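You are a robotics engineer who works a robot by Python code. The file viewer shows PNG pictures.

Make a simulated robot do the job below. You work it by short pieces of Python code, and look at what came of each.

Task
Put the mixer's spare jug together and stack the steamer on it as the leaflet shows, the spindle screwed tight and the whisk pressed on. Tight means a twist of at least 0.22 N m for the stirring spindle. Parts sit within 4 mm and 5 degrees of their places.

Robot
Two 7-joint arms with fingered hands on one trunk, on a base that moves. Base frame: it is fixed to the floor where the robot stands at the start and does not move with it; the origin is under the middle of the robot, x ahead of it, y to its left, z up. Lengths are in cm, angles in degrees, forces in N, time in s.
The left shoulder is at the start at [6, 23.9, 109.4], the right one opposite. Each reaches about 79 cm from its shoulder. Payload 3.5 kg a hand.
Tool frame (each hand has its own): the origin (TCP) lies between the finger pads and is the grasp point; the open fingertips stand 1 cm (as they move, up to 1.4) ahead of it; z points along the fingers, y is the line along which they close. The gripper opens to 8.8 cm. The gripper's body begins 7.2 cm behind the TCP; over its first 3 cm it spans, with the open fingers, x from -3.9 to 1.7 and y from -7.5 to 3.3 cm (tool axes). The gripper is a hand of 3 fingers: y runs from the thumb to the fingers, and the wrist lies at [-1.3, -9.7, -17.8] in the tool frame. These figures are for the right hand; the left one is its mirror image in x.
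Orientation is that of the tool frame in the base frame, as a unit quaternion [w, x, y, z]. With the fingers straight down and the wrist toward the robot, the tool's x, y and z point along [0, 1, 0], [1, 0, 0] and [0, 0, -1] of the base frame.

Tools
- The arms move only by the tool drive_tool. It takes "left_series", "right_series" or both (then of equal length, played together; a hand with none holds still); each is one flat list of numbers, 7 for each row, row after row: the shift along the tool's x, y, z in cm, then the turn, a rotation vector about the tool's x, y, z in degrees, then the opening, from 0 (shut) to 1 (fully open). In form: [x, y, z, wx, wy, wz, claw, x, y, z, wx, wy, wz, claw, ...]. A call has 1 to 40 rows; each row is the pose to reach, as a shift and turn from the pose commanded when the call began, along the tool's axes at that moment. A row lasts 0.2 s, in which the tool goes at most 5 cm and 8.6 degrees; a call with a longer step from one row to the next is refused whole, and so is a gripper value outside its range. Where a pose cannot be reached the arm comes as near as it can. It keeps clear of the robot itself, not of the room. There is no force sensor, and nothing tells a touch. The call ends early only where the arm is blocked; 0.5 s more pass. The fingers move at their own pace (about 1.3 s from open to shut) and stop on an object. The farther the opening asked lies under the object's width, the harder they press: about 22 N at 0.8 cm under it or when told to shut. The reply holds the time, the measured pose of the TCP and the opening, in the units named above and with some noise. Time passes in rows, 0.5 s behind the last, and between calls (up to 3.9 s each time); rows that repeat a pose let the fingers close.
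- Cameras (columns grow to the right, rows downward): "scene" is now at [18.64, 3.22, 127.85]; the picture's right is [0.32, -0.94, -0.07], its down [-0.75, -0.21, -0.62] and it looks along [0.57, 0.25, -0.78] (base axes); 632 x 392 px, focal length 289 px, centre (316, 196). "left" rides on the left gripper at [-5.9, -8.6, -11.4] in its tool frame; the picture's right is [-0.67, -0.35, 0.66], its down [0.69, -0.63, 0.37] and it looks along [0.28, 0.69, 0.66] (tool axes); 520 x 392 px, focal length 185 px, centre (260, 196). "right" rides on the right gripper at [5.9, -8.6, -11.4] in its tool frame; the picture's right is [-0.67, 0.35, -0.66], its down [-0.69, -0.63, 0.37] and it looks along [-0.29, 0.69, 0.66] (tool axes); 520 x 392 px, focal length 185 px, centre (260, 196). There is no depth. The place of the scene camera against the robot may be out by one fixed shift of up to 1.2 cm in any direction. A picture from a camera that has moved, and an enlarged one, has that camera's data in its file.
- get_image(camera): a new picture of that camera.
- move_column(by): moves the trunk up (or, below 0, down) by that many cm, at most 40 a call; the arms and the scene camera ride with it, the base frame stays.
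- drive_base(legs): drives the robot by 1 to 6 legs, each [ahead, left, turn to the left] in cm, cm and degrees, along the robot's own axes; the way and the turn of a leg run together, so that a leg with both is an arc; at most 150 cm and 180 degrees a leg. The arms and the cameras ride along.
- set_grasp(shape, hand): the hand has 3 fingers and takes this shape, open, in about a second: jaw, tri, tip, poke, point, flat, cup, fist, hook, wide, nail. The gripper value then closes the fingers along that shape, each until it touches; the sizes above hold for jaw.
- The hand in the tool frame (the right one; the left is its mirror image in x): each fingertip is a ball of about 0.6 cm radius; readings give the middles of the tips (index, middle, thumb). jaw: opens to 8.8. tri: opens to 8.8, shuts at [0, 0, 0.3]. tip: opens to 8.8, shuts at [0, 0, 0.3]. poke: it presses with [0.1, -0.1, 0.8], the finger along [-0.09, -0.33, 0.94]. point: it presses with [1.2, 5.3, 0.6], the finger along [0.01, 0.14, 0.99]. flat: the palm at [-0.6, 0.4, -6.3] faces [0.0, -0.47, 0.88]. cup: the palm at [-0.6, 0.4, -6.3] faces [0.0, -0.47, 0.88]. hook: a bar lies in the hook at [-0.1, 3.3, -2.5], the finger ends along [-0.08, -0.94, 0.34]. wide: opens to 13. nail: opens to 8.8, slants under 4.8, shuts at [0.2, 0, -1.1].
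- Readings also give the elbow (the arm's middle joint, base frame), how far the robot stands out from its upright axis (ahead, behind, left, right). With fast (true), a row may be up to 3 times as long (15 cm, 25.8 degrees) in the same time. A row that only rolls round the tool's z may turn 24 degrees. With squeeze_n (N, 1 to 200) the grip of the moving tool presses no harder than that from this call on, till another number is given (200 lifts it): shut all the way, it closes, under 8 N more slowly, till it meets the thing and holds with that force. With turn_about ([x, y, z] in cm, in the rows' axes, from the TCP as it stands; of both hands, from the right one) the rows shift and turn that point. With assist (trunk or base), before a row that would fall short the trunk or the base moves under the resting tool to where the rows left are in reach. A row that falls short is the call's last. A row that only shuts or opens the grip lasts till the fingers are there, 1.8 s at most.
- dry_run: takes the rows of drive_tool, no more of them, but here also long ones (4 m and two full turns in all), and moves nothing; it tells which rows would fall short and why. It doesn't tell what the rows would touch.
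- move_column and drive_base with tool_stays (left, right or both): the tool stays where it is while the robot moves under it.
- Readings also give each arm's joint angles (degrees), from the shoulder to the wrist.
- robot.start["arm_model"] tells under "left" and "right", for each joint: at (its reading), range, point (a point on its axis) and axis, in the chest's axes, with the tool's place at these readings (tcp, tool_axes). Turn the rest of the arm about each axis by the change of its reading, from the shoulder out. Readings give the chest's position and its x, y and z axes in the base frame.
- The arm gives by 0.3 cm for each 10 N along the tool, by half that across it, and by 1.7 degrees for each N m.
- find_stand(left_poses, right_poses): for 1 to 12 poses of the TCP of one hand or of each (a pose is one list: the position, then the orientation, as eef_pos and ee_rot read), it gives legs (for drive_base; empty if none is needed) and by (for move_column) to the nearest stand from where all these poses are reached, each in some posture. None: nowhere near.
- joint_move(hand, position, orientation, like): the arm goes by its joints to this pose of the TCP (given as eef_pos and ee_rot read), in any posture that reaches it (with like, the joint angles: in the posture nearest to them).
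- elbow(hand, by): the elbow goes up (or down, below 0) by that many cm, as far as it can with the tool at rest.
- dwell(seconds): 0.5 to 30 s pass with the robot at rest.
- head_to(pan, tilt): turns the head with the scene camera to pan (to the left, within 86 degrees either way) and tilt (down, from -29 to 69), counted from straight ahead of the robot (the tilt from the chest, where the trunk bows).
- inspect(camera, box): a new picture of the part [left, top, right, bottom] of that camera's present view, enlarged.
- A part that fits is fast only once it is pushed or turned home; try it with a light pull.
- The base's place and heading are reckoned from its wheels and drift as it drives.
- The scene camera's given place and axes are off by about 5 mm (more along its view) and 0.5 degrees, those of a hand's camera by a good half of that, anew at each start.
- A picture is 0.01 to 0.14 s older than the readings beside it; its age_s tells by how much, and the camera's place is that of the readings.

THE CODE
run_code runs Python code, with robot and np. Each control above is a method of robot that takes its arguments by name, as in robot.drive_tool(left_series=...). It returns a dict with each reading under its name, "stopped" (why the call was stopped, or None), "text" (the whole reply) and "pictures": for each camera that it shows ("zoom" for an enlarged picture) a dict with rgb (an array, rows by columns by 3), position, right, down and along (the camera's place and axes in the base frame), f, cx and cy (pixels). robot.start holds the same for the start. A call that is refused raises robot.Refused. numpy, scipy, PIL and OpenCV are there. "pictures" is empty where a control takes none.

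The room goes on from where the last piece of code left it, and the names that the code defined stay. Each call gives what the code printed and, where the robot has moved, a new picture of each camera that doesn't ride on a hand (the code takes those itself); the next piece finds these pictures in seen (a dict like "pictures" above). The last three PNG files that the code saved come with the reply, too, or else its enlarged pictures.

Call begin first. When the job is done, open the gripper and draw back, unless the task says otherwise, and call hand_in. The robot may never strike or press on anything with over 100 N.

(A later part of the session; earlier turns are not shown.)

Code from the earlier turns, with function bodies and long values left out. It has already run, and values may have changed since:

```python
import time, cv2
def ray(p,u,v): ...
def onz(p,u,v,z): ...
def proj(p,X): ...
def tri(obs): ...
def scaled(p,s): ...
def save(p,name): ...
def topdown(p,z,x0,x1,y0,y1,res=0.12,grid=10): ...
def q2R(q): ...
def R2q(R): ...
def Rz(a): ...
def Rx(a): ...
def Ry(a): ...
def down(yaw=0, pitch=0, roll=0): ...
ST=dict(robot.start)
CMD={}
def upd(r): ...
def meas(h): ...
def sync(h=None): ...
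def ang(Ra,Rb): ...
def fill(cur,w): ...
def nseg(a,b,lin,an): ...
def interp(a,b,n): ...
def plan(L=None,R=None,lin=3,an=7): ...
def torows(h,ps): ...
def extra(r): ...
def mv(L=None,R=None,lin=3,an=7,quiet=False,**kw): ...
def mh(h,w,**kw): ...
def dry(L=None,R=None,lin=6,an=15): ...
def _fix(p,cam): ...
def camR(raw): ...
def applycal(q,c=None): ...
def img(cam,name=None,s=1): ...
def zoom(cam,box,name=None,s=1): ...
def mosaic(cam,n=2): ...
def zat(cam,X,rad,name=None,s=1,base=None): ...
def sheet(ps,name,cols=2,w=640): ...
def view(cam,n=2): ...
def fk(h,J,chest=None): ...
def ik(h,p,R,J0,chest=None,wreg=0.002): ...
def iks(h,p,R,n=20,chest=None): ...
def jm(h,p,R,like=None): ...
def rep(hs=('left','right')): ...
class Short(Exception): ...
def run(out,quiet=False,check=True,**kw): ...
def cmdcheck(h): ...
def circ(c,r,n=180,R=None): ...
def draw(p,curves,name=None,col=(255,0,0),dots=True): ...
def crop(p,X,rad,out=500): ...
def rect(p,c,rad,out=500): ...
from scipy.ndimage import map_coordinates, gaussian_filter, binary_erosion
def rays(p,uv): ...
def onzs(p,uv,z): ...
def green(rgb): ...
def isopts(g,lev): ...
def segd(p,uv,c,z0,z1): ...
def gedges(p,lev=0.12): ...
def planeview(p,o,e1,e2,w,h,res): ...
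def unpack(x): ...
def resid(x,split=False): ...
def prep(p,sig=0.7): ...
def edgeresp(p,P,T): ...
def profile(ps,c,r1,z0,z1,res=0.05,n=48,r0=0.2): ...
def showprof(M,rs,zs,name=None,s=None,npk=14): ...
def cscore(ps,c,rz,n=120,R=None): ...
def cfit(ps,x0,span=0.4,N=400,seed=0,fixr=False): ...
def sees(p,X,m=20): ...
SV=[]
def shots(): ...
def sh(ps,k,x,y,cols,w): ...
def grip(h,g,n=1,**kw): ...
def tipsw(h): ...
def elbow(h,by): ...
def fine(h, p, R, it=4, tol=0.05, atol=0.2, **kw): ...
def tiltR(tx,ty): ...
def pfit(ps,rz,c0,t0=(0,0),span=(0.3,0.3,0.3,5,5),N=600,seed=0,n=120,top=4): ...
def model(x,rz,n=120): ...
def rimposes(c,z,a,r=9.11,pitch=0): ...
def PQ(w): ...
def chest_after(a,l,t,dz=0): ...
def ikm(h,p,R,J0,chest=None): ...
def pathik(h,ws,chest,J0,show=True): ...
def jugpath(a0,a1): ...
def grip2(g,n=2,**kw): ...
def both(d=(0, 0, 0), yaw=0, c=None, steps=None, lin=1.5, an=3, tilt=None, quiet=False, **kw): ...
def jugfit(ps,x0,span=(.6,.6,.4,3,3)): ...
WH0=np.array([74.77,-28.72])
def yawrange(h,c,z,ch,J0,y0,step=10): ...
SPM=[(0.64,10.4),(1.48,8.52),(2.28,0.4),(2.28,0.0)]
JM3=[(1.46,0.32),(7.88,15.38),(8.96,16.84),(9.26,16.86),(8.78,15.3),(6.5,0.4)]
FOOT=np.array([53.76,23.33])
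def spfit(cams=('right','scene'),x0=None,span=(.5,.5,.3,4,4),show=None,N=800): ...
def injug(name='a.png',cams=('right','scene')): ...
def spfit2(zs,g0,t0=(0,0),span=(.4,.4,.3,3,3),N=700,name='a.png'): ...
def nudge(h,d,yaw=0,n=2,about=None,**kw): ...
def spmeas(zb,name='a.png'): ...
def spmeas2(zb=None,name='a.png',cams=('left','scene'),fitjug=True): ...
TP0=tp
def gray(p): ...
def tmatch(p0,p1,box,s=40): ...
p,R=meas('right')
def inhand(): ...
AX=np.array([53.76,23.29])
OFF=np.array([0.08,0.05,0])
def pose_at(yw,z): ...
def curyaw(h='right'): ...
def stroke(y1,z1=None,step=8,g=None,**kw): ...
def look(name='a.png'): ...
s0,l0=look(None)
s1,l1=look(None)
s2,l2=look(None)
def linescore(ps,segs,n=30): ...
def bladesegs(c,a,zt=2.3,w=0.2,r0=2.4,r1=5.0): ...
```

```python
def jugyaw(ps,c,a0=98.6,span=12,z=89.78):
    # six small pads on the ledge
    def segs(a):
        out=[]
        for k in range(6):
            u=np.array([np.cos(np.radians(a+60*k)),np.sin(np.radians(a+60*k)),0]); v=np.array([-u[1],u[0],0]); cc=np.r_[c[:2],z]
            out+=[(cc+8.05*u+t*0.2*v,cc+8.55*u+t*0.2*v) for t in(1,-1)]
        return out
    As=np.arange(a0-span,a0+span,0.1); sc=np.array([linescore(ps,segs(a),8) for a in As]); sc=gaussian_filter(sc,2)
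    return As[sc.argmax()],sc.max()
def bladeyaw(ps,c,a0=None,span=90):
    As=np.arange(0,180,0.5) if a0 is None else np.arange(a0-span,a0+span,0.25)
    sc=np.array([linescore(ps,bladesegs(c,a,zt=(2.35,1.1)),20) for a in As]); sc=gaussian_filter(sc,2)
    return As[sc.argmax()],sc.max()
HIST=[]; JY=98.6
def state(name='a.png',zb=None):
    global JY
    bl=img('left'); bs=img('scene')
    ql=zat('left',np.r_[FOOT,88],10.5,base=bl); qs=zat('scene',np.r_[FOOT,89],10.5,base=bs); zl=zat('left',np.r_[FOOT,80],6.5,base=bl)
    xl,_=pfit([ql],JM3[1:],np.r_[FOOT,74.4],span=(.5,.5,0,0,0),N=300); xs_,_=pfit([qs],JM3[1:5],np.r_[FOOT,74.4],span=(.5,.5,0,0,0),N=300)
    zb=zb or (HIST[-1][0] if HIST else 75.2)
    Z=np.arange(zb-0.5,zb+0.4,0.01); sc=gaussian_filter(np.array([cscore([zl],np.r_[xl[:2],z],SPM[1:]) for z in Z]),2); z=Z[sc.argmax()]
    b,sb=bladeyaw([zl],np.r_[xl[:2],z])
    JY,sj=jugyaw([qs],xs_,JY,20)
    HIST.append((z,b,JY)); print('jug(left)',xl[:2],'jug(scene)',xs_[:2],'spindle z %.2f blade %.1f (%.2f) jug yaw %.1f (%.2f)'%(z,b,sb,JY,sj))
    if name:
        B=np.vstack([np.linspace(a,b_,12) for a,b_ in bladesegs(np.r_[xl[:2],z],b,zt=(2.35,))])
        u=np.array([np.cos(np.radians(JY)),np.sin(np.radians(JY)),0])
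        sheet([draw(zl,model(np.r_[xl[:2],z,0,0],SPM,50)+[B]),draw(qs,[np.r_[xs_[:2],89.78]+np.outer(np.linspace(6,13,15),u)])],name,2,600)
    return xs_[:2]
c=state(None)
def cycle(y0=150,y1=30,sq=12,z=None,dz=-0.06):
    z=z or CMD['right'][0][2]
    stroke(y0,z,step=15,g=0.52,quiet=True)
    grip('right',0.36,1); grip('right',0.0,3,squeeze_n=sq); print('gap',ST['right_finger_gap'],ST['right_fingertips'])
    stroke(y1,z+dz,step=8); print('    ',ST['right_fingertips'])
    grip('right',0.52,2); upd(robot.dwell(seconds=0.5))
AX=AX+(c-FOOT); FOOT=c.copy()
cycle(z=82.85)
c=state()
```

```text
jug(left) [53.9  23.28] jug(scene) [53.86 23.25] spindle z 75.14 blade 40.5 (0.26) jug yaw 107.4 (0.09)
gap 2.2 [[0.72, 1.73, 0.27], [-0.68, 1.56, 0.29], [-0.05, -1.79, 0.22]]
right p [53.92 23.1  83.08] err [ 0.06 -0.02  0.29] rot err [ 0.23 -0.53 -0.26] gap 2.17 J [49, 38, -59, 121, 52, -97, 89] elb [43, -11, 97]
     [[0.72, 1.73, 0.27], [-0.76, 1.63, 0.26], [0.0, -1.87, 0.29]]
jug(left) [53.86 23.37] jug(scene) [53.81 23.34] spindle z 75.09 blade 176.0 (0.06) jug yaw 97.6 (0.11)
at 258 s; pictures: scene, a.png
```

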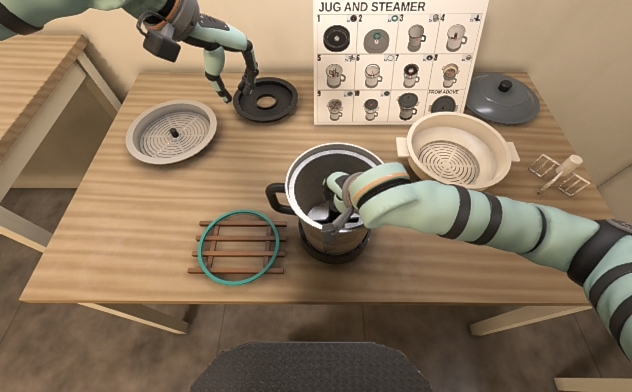

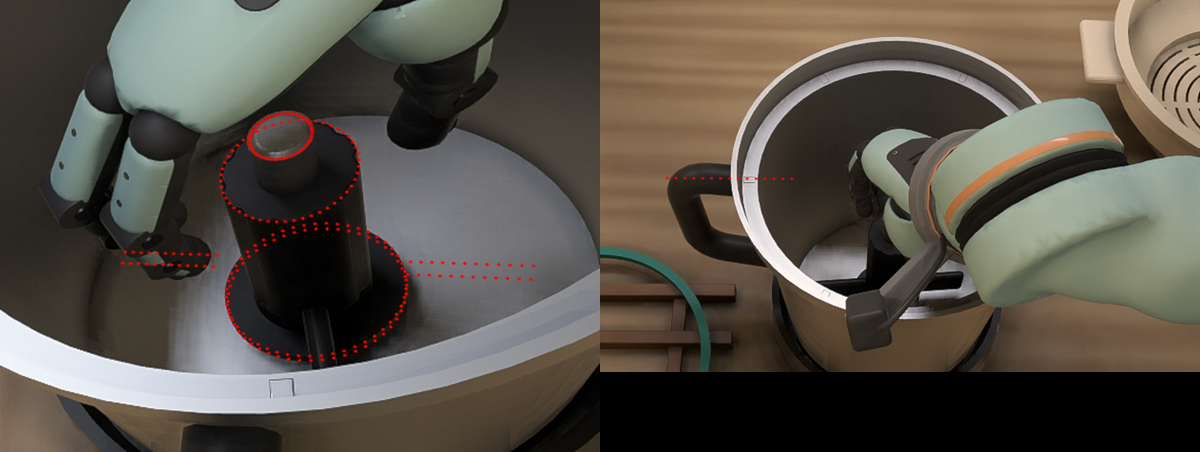

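```python
def padyaw(p,c,a0,span=15,z=89.78):
    # unwrap the ledge round the handle side and find the pad's two radial lines
    A=np.arange(a0-span,a0+span,0.05); Rr=np.linspace(8.1,8.5,9)
    P=np.stack([c[0]+np.outer(Rr,np.cos(np.radians(A))),c[1]+np.outer(Rr,np.sin(np.radians(A))),np.full((9,len(A)),z)],-1)
    uv=proj(p,P); g=map_coordinates(gray(p),[uv[...,1],uv[...,0]],order=1,cval=np.nan).mean(0)
    g=np.nan_to_num(g,nan=np.nanmean(g)); d=gaussian_filter(g,20)-gaussian_filter(g,2.5)
    best=max(((min(d[i],d[i+w])+0.3*(d[i]+d[i+w]),i,w) for w in range(40,80) for i in range(len(A)-w)))
    return A[best[1]]+best[2]*0.025,best[0],best[2]*0.05
def state(name='a.png',zb=None,b0=None):
    global JY
    bl=img('left'); bs=img('scene')
    ql=zat('left',np.r_[FOOT,88],10.5,base=bl); qs=zat('scene',np.r_[FOOT,89],10.5,base=bs); zl=zat('left',np.r_[FOOT,80],6.5,base=bl); z2=zat('scene',np.r_[FOOT,80],6,base=bs)
    xl,_=pfit([ql],JM3[1:],np.r_[FOOT,74.4],span=(.5,.5,0,0,0),N=300); xs_,_=pfit([qs],JM3[1:5],np.r_[FOOT,74.4],span=(.5,.5,0,0,0),N=300)
    zb=zb or (HIST[-1][0] if HIST else 75.2)
    Z=np.arange(zb-0.4,zb+0.3,0.01); sc=gaussian_filter(np.array([cscore([zl],np.r_[xl[:2],z],SPM[1:]) for z in Z]),2); z=Z[sc.argmax()]
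    z2=dict(z2); z2['position']=z2['position']+np.r_[xl[:2]-xs_[:2],0]
    b,sb=bladeyaw([zl,z2],np.r_[xl[:2],z],b0,25)
    JY,sj,w=padyaw(zl,xl,JY)
    HIST.append((z,b,JY)); print('jug(left)',xl[:2],'jug(scene)',xs_[:2],'spindle z %.2f blade %.1f (%.2f) jug yaw %.1f (%.1f w%.1f)'%(z,b%180,sb,JY,sj,w))
    if name:
        B=np.vstack([np.linspace(a,b_,12) for a,b_ in bladesegs(np.r_[xl[:2],z],b,zt=(2.35,))])
        u=np.array([np.cos(np.radians(JY)),np.sin(np.radians(JY)),0])
        sheet([draw(zl,model(np.r_[xl[:2],z,0,0],SPM,50)+[B,np.r_[xl[:2],89.78]+np.outer(np.linspace(6.5,7.7,10),u)]),draw(z2,[B])],name,2,600)
    return xs_[:2]
JY=98
c=state(None)
for k in range(3):
    AX=AX+(c-FOOT); FOOT=c.copy()
    cycle(160,30,z=HIST[-1][0]+7.72)
    c=state()
```

```text
jug(left) [53.86 23.37] jug(scene) [53.81 23.34] spindle z 75.10 blade 99.5 (0.12) jug yaw 98.2 (28.6 w2.7)
gap 2.39 [[0.75, 1.86, 0.23], [-0.68, 1.84, 0.34], [0.03, -1.79, 0.14]]
right p [53.81 23.07 82.84] err [ 0.   -0.14  0.08] rot err [ 0.24 -0.27 -0.16] gap 2.36 J [51, 40, -62, 122, 53, -96, 91] elb [44, -11, 99]
     [[0.75, 1.86, 0.23], [-0.84, 1.61, 0.29], [0.18, -1.82, 0.19]]
jug(left) [53.8  23.41] jug(scene) [53.76 23.38] spindle z 75.04 blade 155.5 (0.10) jug yaw 97.9 (27.7 w2.7)
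gap 2.17 [[0.88, 1.79, 0.39], [-0.74, 1.74, 0.29], [0.05, -1.75, 0.32]]
right p [53.75 23.25 82.86] err [-0.01  0.01  0.16] rot err [ 0.07 -0.57 -0.1 ] gap 2.23 J [54, 41, -65, 122, 53, -94, 94] elb [45, -12, 100]
     [[0.73, 1.66, 0.25], [-0.81, 1.61, 0.29], [-0.05, -1.81, 0.14]]
jug(left) [53.81 23.41] jug(scene) [53.76 23.37] spindle z 74.98 blade 26.0 (0.15) jug yaw 97.9 (25.0 w2.7)
gap 2.34 [[0.72, 1.67, 0.33], [-0.78, 1.62, 0.32], [-0.04, -1.77, 0.2]]
right p [53.74 23.17 82.83] err [-0.01 -0.07  0.19] rot err [ 0.24 -0.27 -0.26] gap 2.23 J [57, 42, -68, 122, 53, -92, 96] elb [46, -12, 101]
     [[0.77, 1.66, 0.3], [-0.71, 1.66, 0.29], [-0.04, -1.77, 0.2]]
jug(left) [53.79 23.41] jug(scene) [53.75 23.38] spindle z 74.97 blade 77.5 (0.16) jug yaw 97.8 (24.0 w2.7)
at 289 s; pictures: scene, a.png
```

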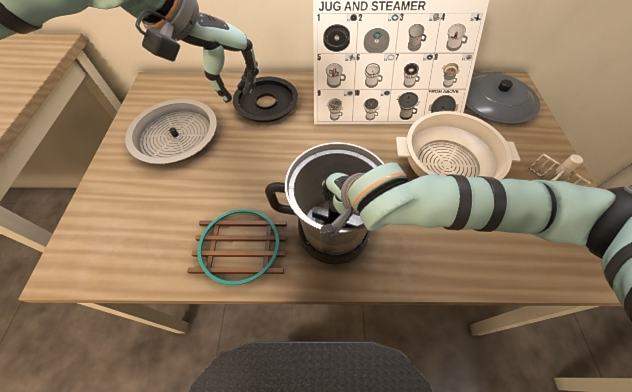

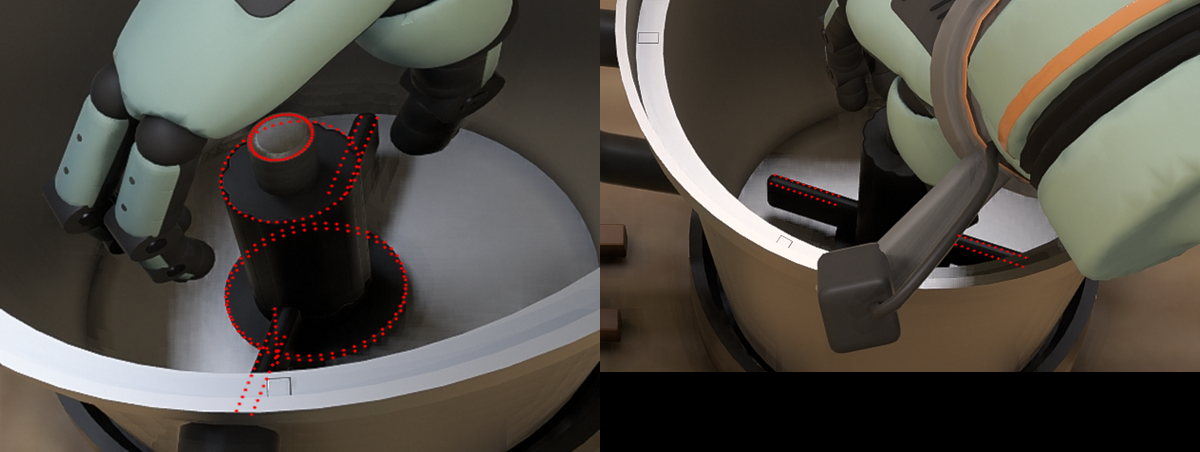

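```python
def go_on(n):
    global AX,FOOT,c
    for k in range(n):
        AX=AX+(c-FOOT); FOOT=c.copy()
        cycle(160,30,z=HIST[-1][0]+7.72)
        c=state()
        db=(HIST[-2][1]-HIST[-1][1])%180; dj=HIST[-2][2]-HIST[-1][2]; print('>>> turned',db,'jug',dj)
        if abs(db-129)>8 or abs(dj)>1.5: break
go_on(3)
```

```text
gap 2.27 [[0.82, 1.66, 0.37], [-0.78, 1.74, 0.31], [-0.07, -1.86, 0.17]]
right p [53.67 23.28 82.82] err [-0.07  0.04  0.19] rot err [ 0.3  -0.17 -0.16] gap 2.21 J [60, 44, -72, 122, 53, -90, 98] elb [46, -12, 102]
     [[0.78, 1.67, 0.28], [-0.79, 1.68, 0.28], [-0.07, -1.86, 0.17]]
jug(left) [53.79 23.42] jug(scene) [53.76 23.39] spindle z 74.88 blade 134.5 (0.08) jug yaw 97.8 (24.8 w2.7)
>>> turned 123.0 jug 0.02500000000077307
gap 2.28 [[0.85, 1.8, 0.41], [-0.79, 1.7, 0.3], [-0.03, -1.82, 0.2]]
right p [53.84 23.19 82.63] err [ 0.08 -0.06  0.09] rot err [ 0.2  -0.11 -0.1 ] gap 2.34 J [64, 45, -75, 122, 53, -87, 100] elb [47, -11, 104]
     [[0.73, 1.74, 0.31], [-0.79, 1.7, 0.3], [-0.03, -1.82, 0.2]]
jug(left) [53.8  23.42] jug(scene) [53.75 23.38] spindle z 74.83 blade 10.0 (0.13) jug yaw 97.8 (25.2 w2.7)
>>> turned 124.5 jug -0.04999999999921556
gap 2.22 [[0.7, 1.68, 0.38], [-0.73, 1.68, 0.22], [0.06, -1.86, 0.37]]
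right p [53.73 23.24 82.63] err [-0.02 -0.    0.14] rot err [0.37 0.18 0.1 ] gap 2.25 J [68, 46, -80, 122, 52, -85, 103] elb [48, -11, 106]
     [[0.7, 1.68, 0.38], [-0.79, 1.6, 0.2], [-0.13, -1.81, 0.17]]
jug(left) [53.67 23.42] jug(scene) [53.63 23.39] spindle z 74.77 blade 60.5 (0.17) jug yaw 97.1 (33.0 w2.6)
>>> turned 129.5 jug 0.7000000000007418
at 322 s; pictures: scene, a.png
```

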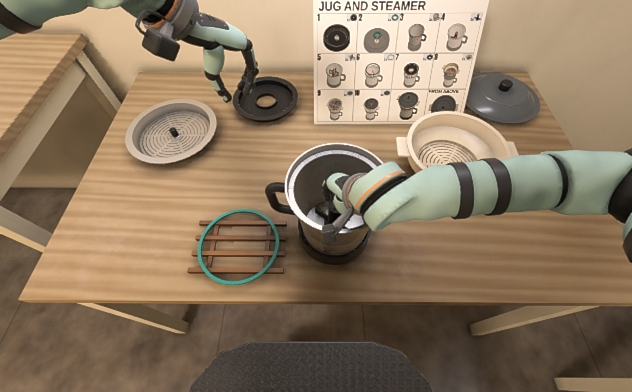

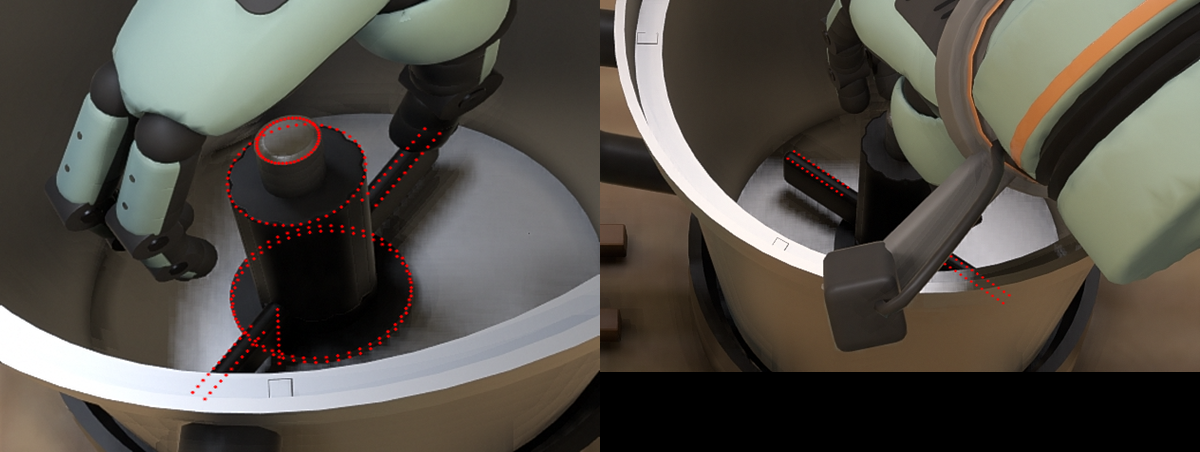

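```python
AX=AX+(c-FOOT); FOOT=c.copy()
def quick():
    global JY
    bl=img('left'); ql=zat('left',np.r_[FOOT,88],10.5,base=bl); zl=zat('left',np.r_[FOOT,80],6.5,base=bl)
    xl,_=pfit([ql],JM3[1:],np.r_[FOOT,74.4],span=(.5,.5,0,0,0),N=200)
    JY,sj,w=padyaw(zl,xl,JY,25); print('   jug',xl[:2],'yaw %.1f (%.0f)'%(JY,sj),ST['right_fingertips']); return zl
stroke(160,82.52,step=15,g=0.52,quiet=True)
grip('right',0.36,1); grip('right',0.0,3,squeeze_n=12)
ims=[quick()]; j0=JY
for yw in(135,110,85,60,35):
    stroke(yw,step=5); ims.append(quick())
    if abs(JY-j0)>2: break
sheet(ims,'a.png',3,500)
```

```text
jug [53.68 23.43] yaw 97.2 (21) [[0.78, 1.68, 0.34], [-0.68, 1.54, 0.31], [0.02, -1.84, 0.15]]
right p [53.77 23.38 82.71] err [0.05 0.01 0.19] rot err [-0.21 -0.09  0.28] gap 2.22 J [79, 42, -84, 89, 138, -70, -60] elb [50, -8, 110]
   jug [53.67 23.43] yaw 97.1 (24) [[0.7, 1.74, 0.45], [-0.79, 1.58, 0.27], [0.02, -1.84, 0.15]]
right p [53.79 23.25 82.74] err [ 0.07 -0.08  0.22] rot err [-0.02  0.11  0.04] gap 2.16 J [80, 49, -89, 100, 122, -47, -39] elb [49, -11, 111]
   jug [53.68 23.31] yaw 97.0 (27) [[0.8, 1.72, 0.36], [-0.79, 1.58, 0.27], [-0.02, -1.75, 0.16]]
right p [53.83 23.23 82.79] err [ 0.12 -0.06  0.27] rot err [ 0.23  0.1  -0.04] gap 2.09 J [87, 52, -101, 110, 84, -27, 11] elb [50, -11, 115]
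   jug [53.67 23.3 ] yaw 96.7 (22) [[0.68, 1.72, 0.4], [-0.79, 1.58, 0.27], [0.11, -1.88, 0.3]]
right p [53.73 23.27 82.66] err [0.05 0.   0.14] rot err [ 0.19 -0.17 -0.27] gap 2.2 J [76, 52, -88, 118, 54, -51, 63] elb [48, -13, 110]
   jug [53.7  23.28] yaw 96.7 (22) [[0.65, 1.74, 0.36], [-0.69, 1.63, 0.25], [-0.07, -1.9, 0.25]]
right p [53.68 23.26 82.68] err [0.04 0.   0.16] rot err [ 0.26 -0.    0.23] gap 2.06 J [72, 47, -84, 122, 51, -77, 99] elb [48, -12, 107]
   jug [53.67 23.33] yaw 96.1 (21) [[0.73, 1.65, 0.44], [-0.84, 1.62, 0.34], [-0.07, -1.9, 0.25]]
at 335 s; pictures: scene, a.png
```

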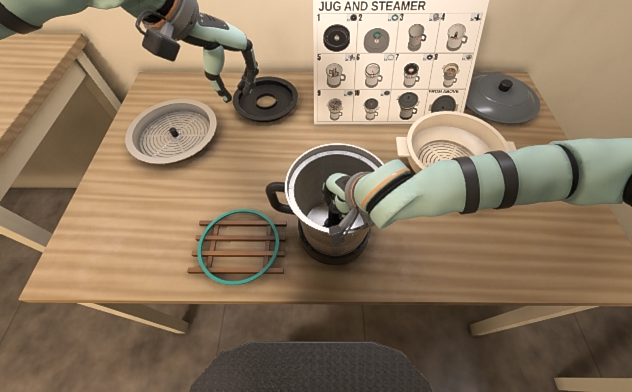

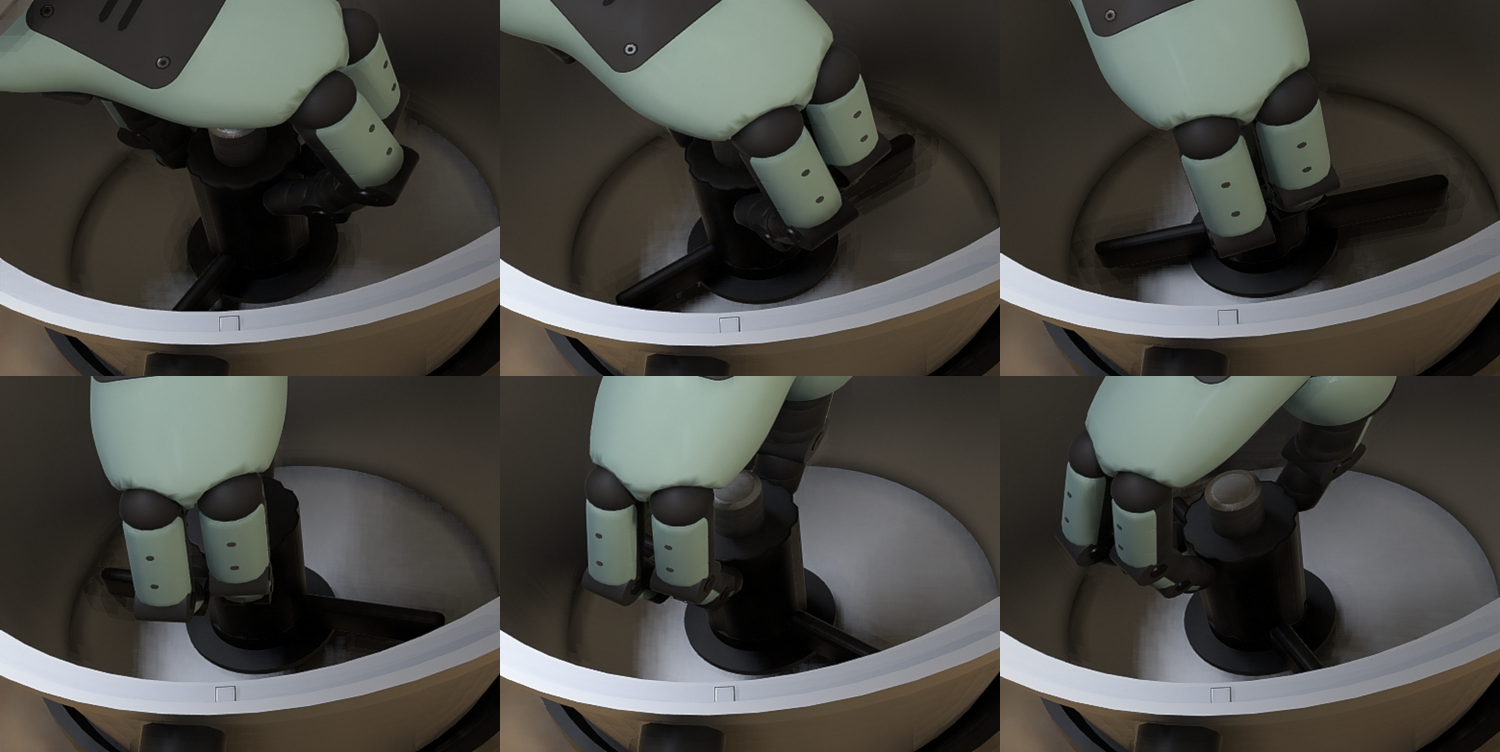

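```python
grip('right',0.52,2)
elbow('right',-10)
c=state(None); AX=AX+(c-FOOT); FOOT=c.copy()
def pieces(yaws,y0=160,sq=12,z=None,lim=2.5):
    stroke(y0,z or HIST[-1][0]+7.77,step=15,g=0.52,quiet=True)
    grip('right',0.36,1); grip('right',0.0,3,squeeze_n=sq)
    ims=[quick()]; j0=JY
    for yw in yaws:
        stroke(yw,step=5); ims.append(quick())
        if abs(JY-j0)>lim: break
    sheet(ims,'a.png',3,500)
pieces((135,110,85,60,35))
```

```text
[]
right p [53.71 23.27 82.65] err [0.07 0.01 0.13] rot err [0.11 0.2  0.13] gap 4.5 J [49, 40, -59, 121, 53, -91, 82] elb [43, -12, 98]
jug(left) [53.67 23.32] jug(scene) [53.54 23.32] spindle z 74.60 blade 127.0 (0.05) jug yaw 96.1 (27.4 w2.7)
   jug [53.53 23.23] yaw 96.1 (29) [[0.69, 1.68, 0.34], [-0.85, 1.74, 0.24], [-0.02, -1.83, 0.23]]
right p [53.52 23.27 82.38] err [-0.11 -0.03  0.01] rot err [ 0.15 -0.06  0.18] gap 2.25 J [66, 39, -65, 88, 128, -85, -49] elb [48, -8, 104]
   jug [53.55 23.26] yaw 95.8 (34) [[0.74, 1.59, 0.24], [-0.85, 1.74, 0.24], [-0.43, -1.8, 0.15]]
right p [53.49 23.34 82.37] err [-0.14  0.08 -0.  ] rot err [ 0.04 -0.23  0.51] gap 2.22 J [62, 45, -64, 99, 112, -68, -28] elb [47, -12, 104]
   jug [53.76 23.26] yaw 90.8 (37) [[0.75, 1.61, 0.36], [-0.7, 1.83, 0.19], [-0.24, -1.78, 0.22]]
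at 346 s; pictures: scene, a.png
```

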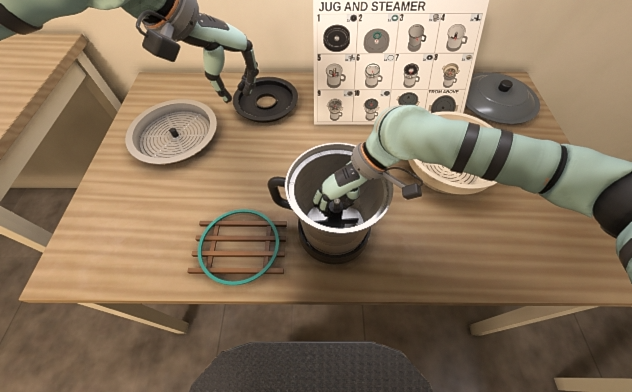

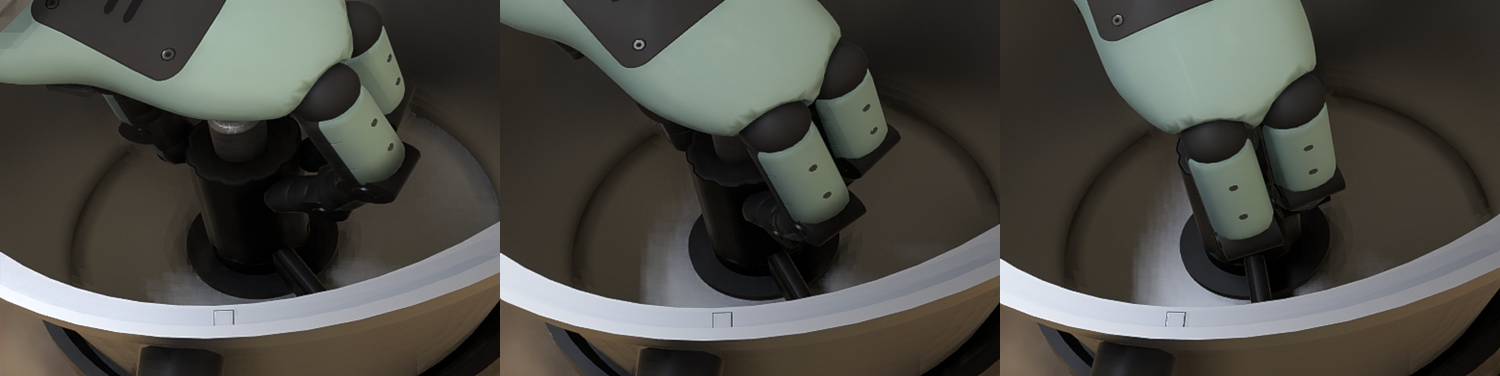

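```python
grip('right',0.52,2); rep(['right'])
def sstate(name=None,b0=None):
    bs=img('scene'); qs=zat('scene',np.r_[FOOT,89],10.5,base=bs); z2=zat('scene',np.r_[FOOT,79],6,base=bs)
    xs_,_=pfit([qs],JM3[1:5],np.r_[FOOT,74.4],span=(.5,.5,0,0,0),N=300)
    b,sb=bladeyaw([z2],np.r_[xs_[:2],74.68],b0,25)
    pz=zat('scene',np.r_[xs_[:2]+8.3*np.array([np.cos(np.radians(JY-60)),np.sin(np.radians(JY-60))]),89.78],3,base=bs)
    j,sj,w=padyaw(pz,xs_,JY-60,15); j+=60
    print('scene: jug',xs_[:2],'blade %.1f (%.2f) jug yaw %.1f (%.0f) rel %.1f'%(b,sb,j,sj,b-j))
    if name:
        B=np.vstack([np.linspace(a,b_,12) for a,b_ in bladesegs(np.r_[xs_[:2],74.68],b,zt=(2.35,))])
        sheet([draw(z2,[B]),qs],name,2,640)
    return xs_[:2],b,j
c,b,j=sstate(None,100); AX=AX+(c-FOOT); FOOT=c.copy()
aL=98
wl,_=rimposes(FOOT,99,aL)
dry(L=[(wl[0]+[0,3,4],wl[1],0.3),(wl[0]-[0,0,8.5],wl[1],0.3)])
mv(L=[(wl[0]+[0,4,4],wl[1],0.3),(wl[0]-[0,0,4],wl[1],0.3)],lin=2)
upd(robot.dwell(seconds=0.5))
q=zat('left',np.r_[FOOT,88],13); xl,sc=pfit([q],JM3[1:],np.r_[FOOT,74.4],span=(.4,.4,.2,0,0),N=400); print(xl,sc)
sheet([q,zat('scene',np.r_[FOOT[0],FOOT[1]+3,92],13)],'a.png',2,640)
```

```text
right p [53.58 23.3  82.39] err [-0.05  0.04  0.02] rot err [-0.02  0.11  0.04] gap 4.47 J [62, 45, -64, 99, 111, -67, -28] elb [47, -12, 104]
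scene: jug [53.77 23.35] blade 100.2 (0.26) jug yaw 91.1 (32) rel 9.2
6 rows: ['every row is in reach']
left p [52.5  32.08 95.05] err [-0.   -0.29  0.05] rot err [-0.11 -0.01  0.15] gap 2.4 J [71, 51, -56, 111, 114, -74, -1] elb [36, 66, 110]
[53.82 23.12 74.42  0.    0.  ] 0.2110721575968425
at 351 s; pictures: scene, a.png
```

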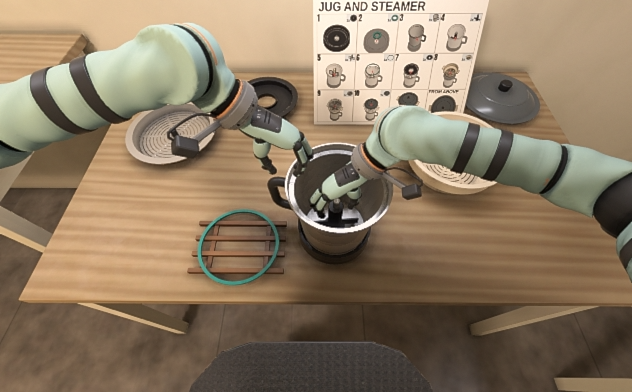

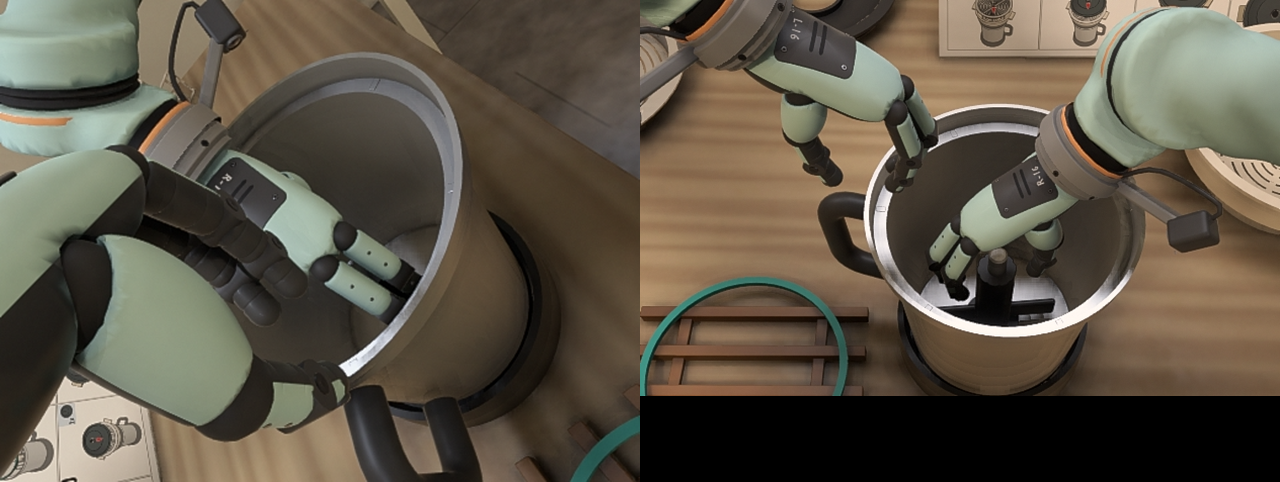

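```python
wl,_=rimposes(FOOT,90.95,aL)
mv(L=(wl[0],wl[1]),lin=1)
grip('left',0.15,1); grip('left',0,3,squeeze_n=20); rep(['left']); print(ST['left_fingertips'])
nudge('left',[0,0,-0.35],n=3); print(ST['left_fingertips'])
c,b,j=sstate(None,100); AX=np.array(c)+[0,-0.05]
stroke(135,82.42,step=10,g=0.52)
grip('right',0.36,1); grip('right',0.0,3,squeeze_n=200); rep(['right']); print(ST['right_fingertips'])
c,b,j=sstate(None,b)
for yw in(125,115,105):
    stroke(yw,step=2.5); print(ST['right_fingertips'])
    c,b,j=sstate('a.png',b)
```

```text
left p [52.46 32.2  90.98] err [-0.04 -0.17  0.03] rot err [-0.11 -0.01  0.15] gap 2.4 J [66, 49, -58, 110, 108, -71, -4] elb [36, 66, 107]
left p [52.49 32.2  90.99] err [-0.01 -0.17  0.04] rot err [-0.11 -0.01  0.15] gap 0.0 J [66, 49, -58, 110, 108, -71, -4] elb [36, 66, 107]
[[-0.47, 0.3, 0.41], [0.9, 0.37, 0.19], [0.04, -0.6, 0.18]]
left p [52.5  32.19 90.94] err [-0.   -0.18  0.34] rot err [-0.34 -0.14  0.15] gap 0.0 J [66, 49, -58, 110, 108, -71, -4] elb [36, 66, 107]
[[-0.47, 0.3, 0.41], [0.9, 0.37, 0.19], [0.04, -0.6, 0.18]]
scene: jug [53.76 23.37] blade 100.2 (0.26) jug yaw 91.0 (34) rel 9.3
right p [53.82 23.31 82.35] err [-0.03 -0.03 -0.07] rot err [ 0.42  0.18 -0.08] gap 4.47 J [66, 38, -65, 87, 129, -86, -50] elb [48, -8, 104]
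right p [53.84 23.21 82.45] err [-0.01 -0.13  0.03] rot err [ 0.17  0.19 -0.33] gap 2.15 J [66, 38, -65, 87, 129, -86, -49] elb [48, -8, 104]
[[0.77, 1.78, 0.31], [-0.69, 1.68, 0.32], [0.01, -1.72, 0.16]]
scene: jug [53.74 23.36] blade 100.2 (0.22) jug yaw 91.0 (34) rel 9.2
right p [53.86 23.25 82.36] err [ 0.01 -0.07 -0.06] rot err [ 0.14 -0.07  0.06] gap 2.01 J [64, 41, -64, 92, 123, -78, -42] elb [48, -9, 104]
[[0.92, 1.57, 0.29], [-0.57, 1.79, 0.33], [-0.16, -1.71, 0.19]]
scene: jug [53.76 23.36] blade 100.2 (0.24) jug yaw 91.0 (31) rel 9.2
right p [53.85 23.23 82.35] err [ 0.   -0.07 -0.07] rot err [0.11 0.02 0.41] gap 2.0 J [63, 44, -64, 96, 116, -71, -33] elb [47, -11, 104]
[[0.92, 1.57, 0.29], [-0.79, 1.68, 0.28], [-0.32, -1.65, 0.18]]
scene: jug [53.75 23.35] blade 99.8 (0.26) jug yaw 91.0 (35) rel 8.8
right p [53.81 23.26 82.35] err [-0.04 -0.03 -0.07] rot err [0.   0.   0.51] gap 1.94 J [62, 46, -65, 101, 108, -64, -23] elb [47, -12, 104]
[[0.82, 1.59, 0.38], [-0.79, 1.68, 0.28], [-0.39, -1.71, 0.25]]
scene: jug [53.76 23.37] blade 95.0 (0.30) jug yaw 90.8 (32) rel 4.2
at 363 s; pictures: scene, a.png
```

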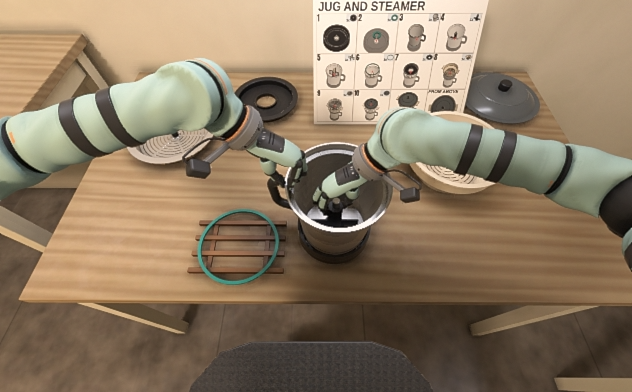

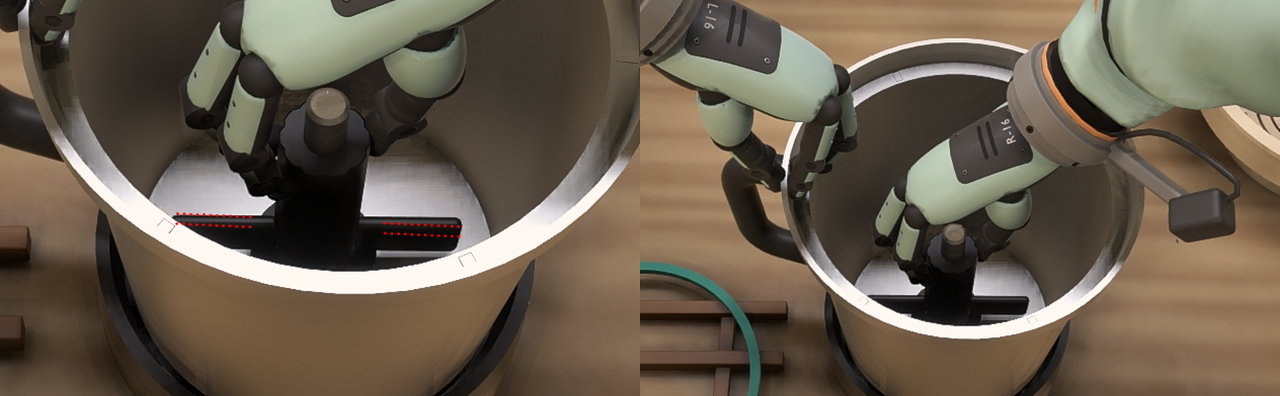

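```python
for yw in(97,89,81):
    stroke(yw,step=2); print(ST['right_fingertips'])
    c,b,j=sstate('a.png',b)
rep(['left'])
```

```text
right p [53.73 23.31 82.43] err [-0.11  0.03  0.01] rot err [0.   0.   0.91] gap 2.01 J [62, 47, -66, 104, 100, -60, -13] elb [47, -13, 104]
[[0.82, 1.59, 0.38], [-0.79, 1.68, 0.28], [-0.39, -1.71, 0.25]]
scene: jug [53.74 23.38] blade 88.2 (0.29) jug yaw 90.6 (36) rel -2.3
right p [53.67 23.21 82.52] err [-0.16 -0.05  0.1 ] rot err [ 0.11 -0.    1.11] gap 2.0 J [61, 49, -66, 108, 92, -57, -1] elb [46, -14, 104]
[[0.82, 1.59, 0.38], [-0.77, 1.79, 0.33], [-0.36, -1.6, 0.22]]
scene: jug [53.74 23.35] blade 88.2 (0.31) jug yaw 90.4 (36) rel -2.2
right p [53.69 23.38 82.32] err [-0.14  0.13 -0.1 ] rot err [ 0.23 -0.02  1.32] gap 1.97 J [60, 49, -66, 110, 83, -56, 12] elb [46, -14, 104]
[[0.83, 1.5, 0.34], [-0.77, 1.79, 0.33], [-0.45, -1.66, 0.26]]
scene: jug [53.76 23.35] blade 85.5 (0.30) jug yaw 90.3 (33) rel -4.8
left p [52.58 32.03 90.98] err [ 0.08 -0.34  0.38] rot err [-0.34 -0.14  0.15] gap 0.0 J [66, 49, -58, 109, 108, -71, -4] elb [36, 66, 107]
at 367 s; pictures: scene, a.png
```

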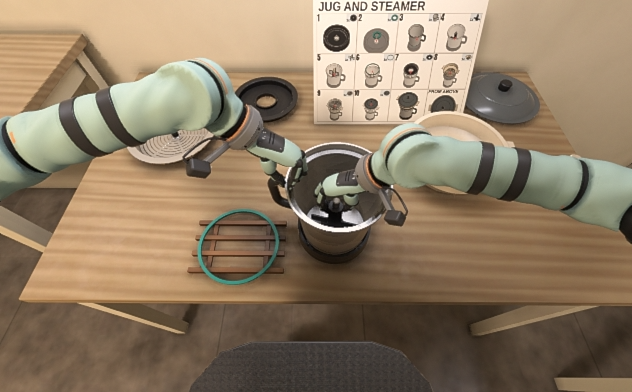

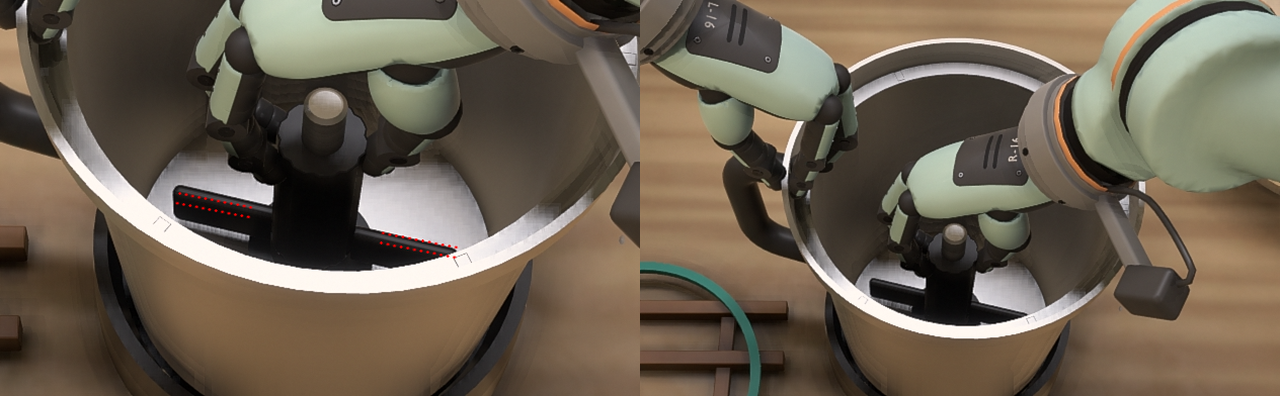

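```python
grip('right',0.52,3); rep(['right'])
upd(robot.dwell(seconds=0.5)); rep(['right'])
c,b,j=sstate(None,b)
nudge('left',[0,0,0.35],n=3)
grip('left',0.3,2)
mv(L=(CMD['left'][0]+[0,0,4],None),lin=1.5)
mv(L=([59,42,104],down(-40,5),0.2))
mv(R=(np.r_[AX,100],None),lin=2)
mv(R=([56,2,102],down(40),0.6))
upd(robot.dwell(seconds=0.5))
FOOT=c.copy(); c,b,j=sstate('a.png',b)
x,zs=spmeas2(74.7,name='b.png')
```

```text
right p [53.88 23.38 82.45] err [0.05 0.13 0.03] rot err [ 0.34 -0.03 -0.06] gap 4.56 J [59, 49, -66, 111, 82, -57, 14] elb [46, -14, 104]
right p [53.83 23.4  82.48] err [0.   0.15 0.06] rot err [ 0.34 -0.03  0.05] gap 4.56 J [59, 49, -66, 111, 82, -57, 14] elb [46, -14, 104]
scene: jug [53.73 23.36] blade 86.2 (0.30) jug yaw 90.6 (37) rel -4.4
left p [52.52 32.17 90.94] err [ 0.02 -0.2  -0.01] rot err [-0.23 -0.02  0.14] gap 0.0 J [67, 49, -58, 110, 109, -71, -4] elb [36, 66, 107]
left p [52.48 32.09 95.11] err [-0.02 -0.28  0.16] rot err [-0.11 -0.01  0.26] gap 2.44 J [71, 51, -56, 111, 114, -74, -1] elb [37, 66, 110]
left p [ 58.76  41.8  104.05] err [-0.24 -0.2   0.05] rot err [-0.2  -0.27 -0.15] gap 1.78 J [85, 65, -59, 108, 111, -79, 37] elb [34, 69, 119]
right p [ 53.79  23.67 100.26] err [0.03 0.35 0.26] rot err [ 0.34 -0.03  0.05] gap 4.56 J [80, 58, -60, 119, 107, -69, 25] elb [48, -14, 115]
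right p [ 55.77   2.14 102.14] err [-0.23  0.14  0.14] rot err [ 0.31 -0.15  0.1 ] gap 5.1 J [67, 102, -53, 134, 103, -56, 40] elb [32, -28, 123]
scene: jug [53.74 23.36] blade 86.0 (0.30) jug yaw 90.6 (32) rel -4.6
jug in left [-0.02 -0.06] 0.43; jug in scene [ 0.01 -0.  ] 0.59; 
spindle bottom [53.75 23.44 74.85 -0.22 -0.45] off [0.02 0.07] grip off [-0.04  0.1 ] 0.246
at 380 s; pictures: scene, a.png, b.png
```

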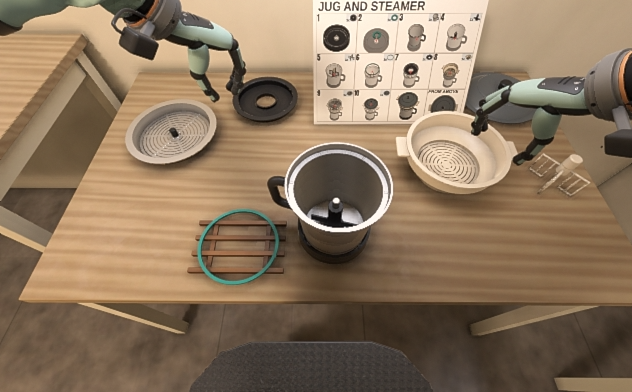

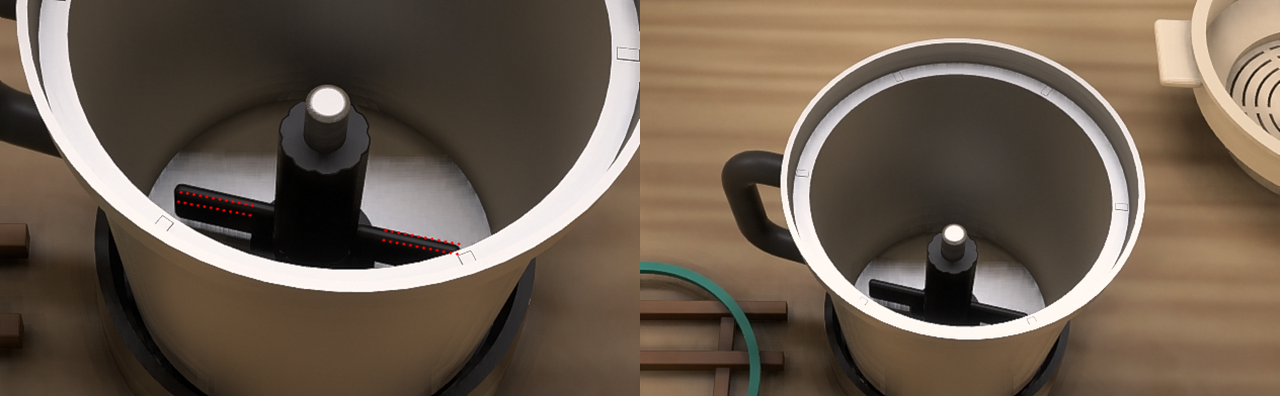

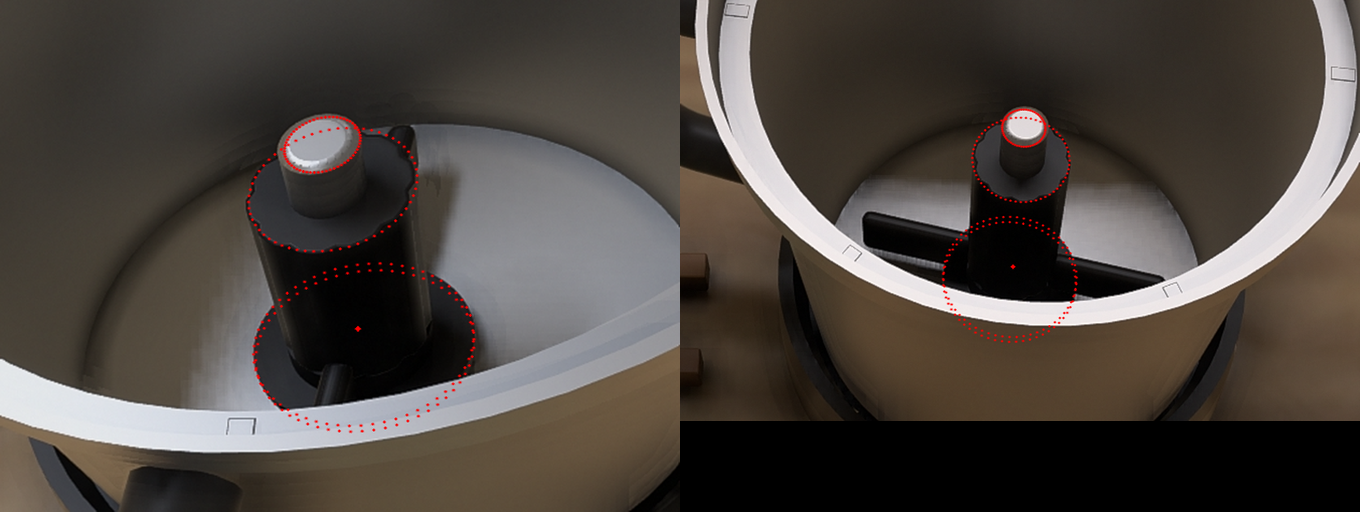

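```python
dry(R=[(np.r_[WH0-[6,-4],98],down(0)),(np.r_[WH0,90],down(0)),(np.r_[WH0,80],down(0))])
WV2=[]
mv(R=(np.r_[WH0+[-2,-2],96],down(15)))
upd(robot.dwell(seconds=0.5)); WV2.append(zat('right',np.r_[WH0,77],7.5))
mv(R=(np.r_[WH0+[1,-5],89],down(-5)))
upd(robot.dwell(seconds=0.5)); WV2.append(zat('right',np.r_[WH0,77],7.5))
WV2.append(zat('scene',np.r_[WH0,77],7.5))
xw,sc=cfit(WV2,[WH0[0],WH0[1],1.2,81.2],0.4); print(xw,sc)
M,rs_,zs_=profile(WV2,xw[:2],3,72,83,0.03); showprof(M,rs_,zs_,None,npk=8)
sheet(WV2,'a.png',2,700)
```

```text
9 rows: ['every row is in reach']
right p [ 72.6  -30.62  95.94] err [-0.17  0.1  -0.06] rot err [-0.09  0.07  0.37] gap 5.15 J [57, 89, -58, 58, 135, -58, -17] elb [36, -27, 117]
right p [ 75.79 -33.66  88.94] err [ 0.02  0.06 -0.06] rot err [ 0.24 -0.09 -0.03] gap 5.15 J [58, 79, -64, 45, 121, -46, -1] elb [40, -25, 113]
[ 74.67 -28.84   1.31  81.1 ] 0.27356786385244775
peaks (r,z,val): [(1.31, 81.11, 0.27), (1.16, 81.26, 0.19), (1.31, 76.52, 0.14), (1.13, 81.53, 0.14), (1.19, 76.22, 0.09), (1.13, 75.98, 0.09), (1.67, 80.36, 0.08), (1.1, 75.86, 0.08)]
at 386 s; pictures: scene, a.png
```

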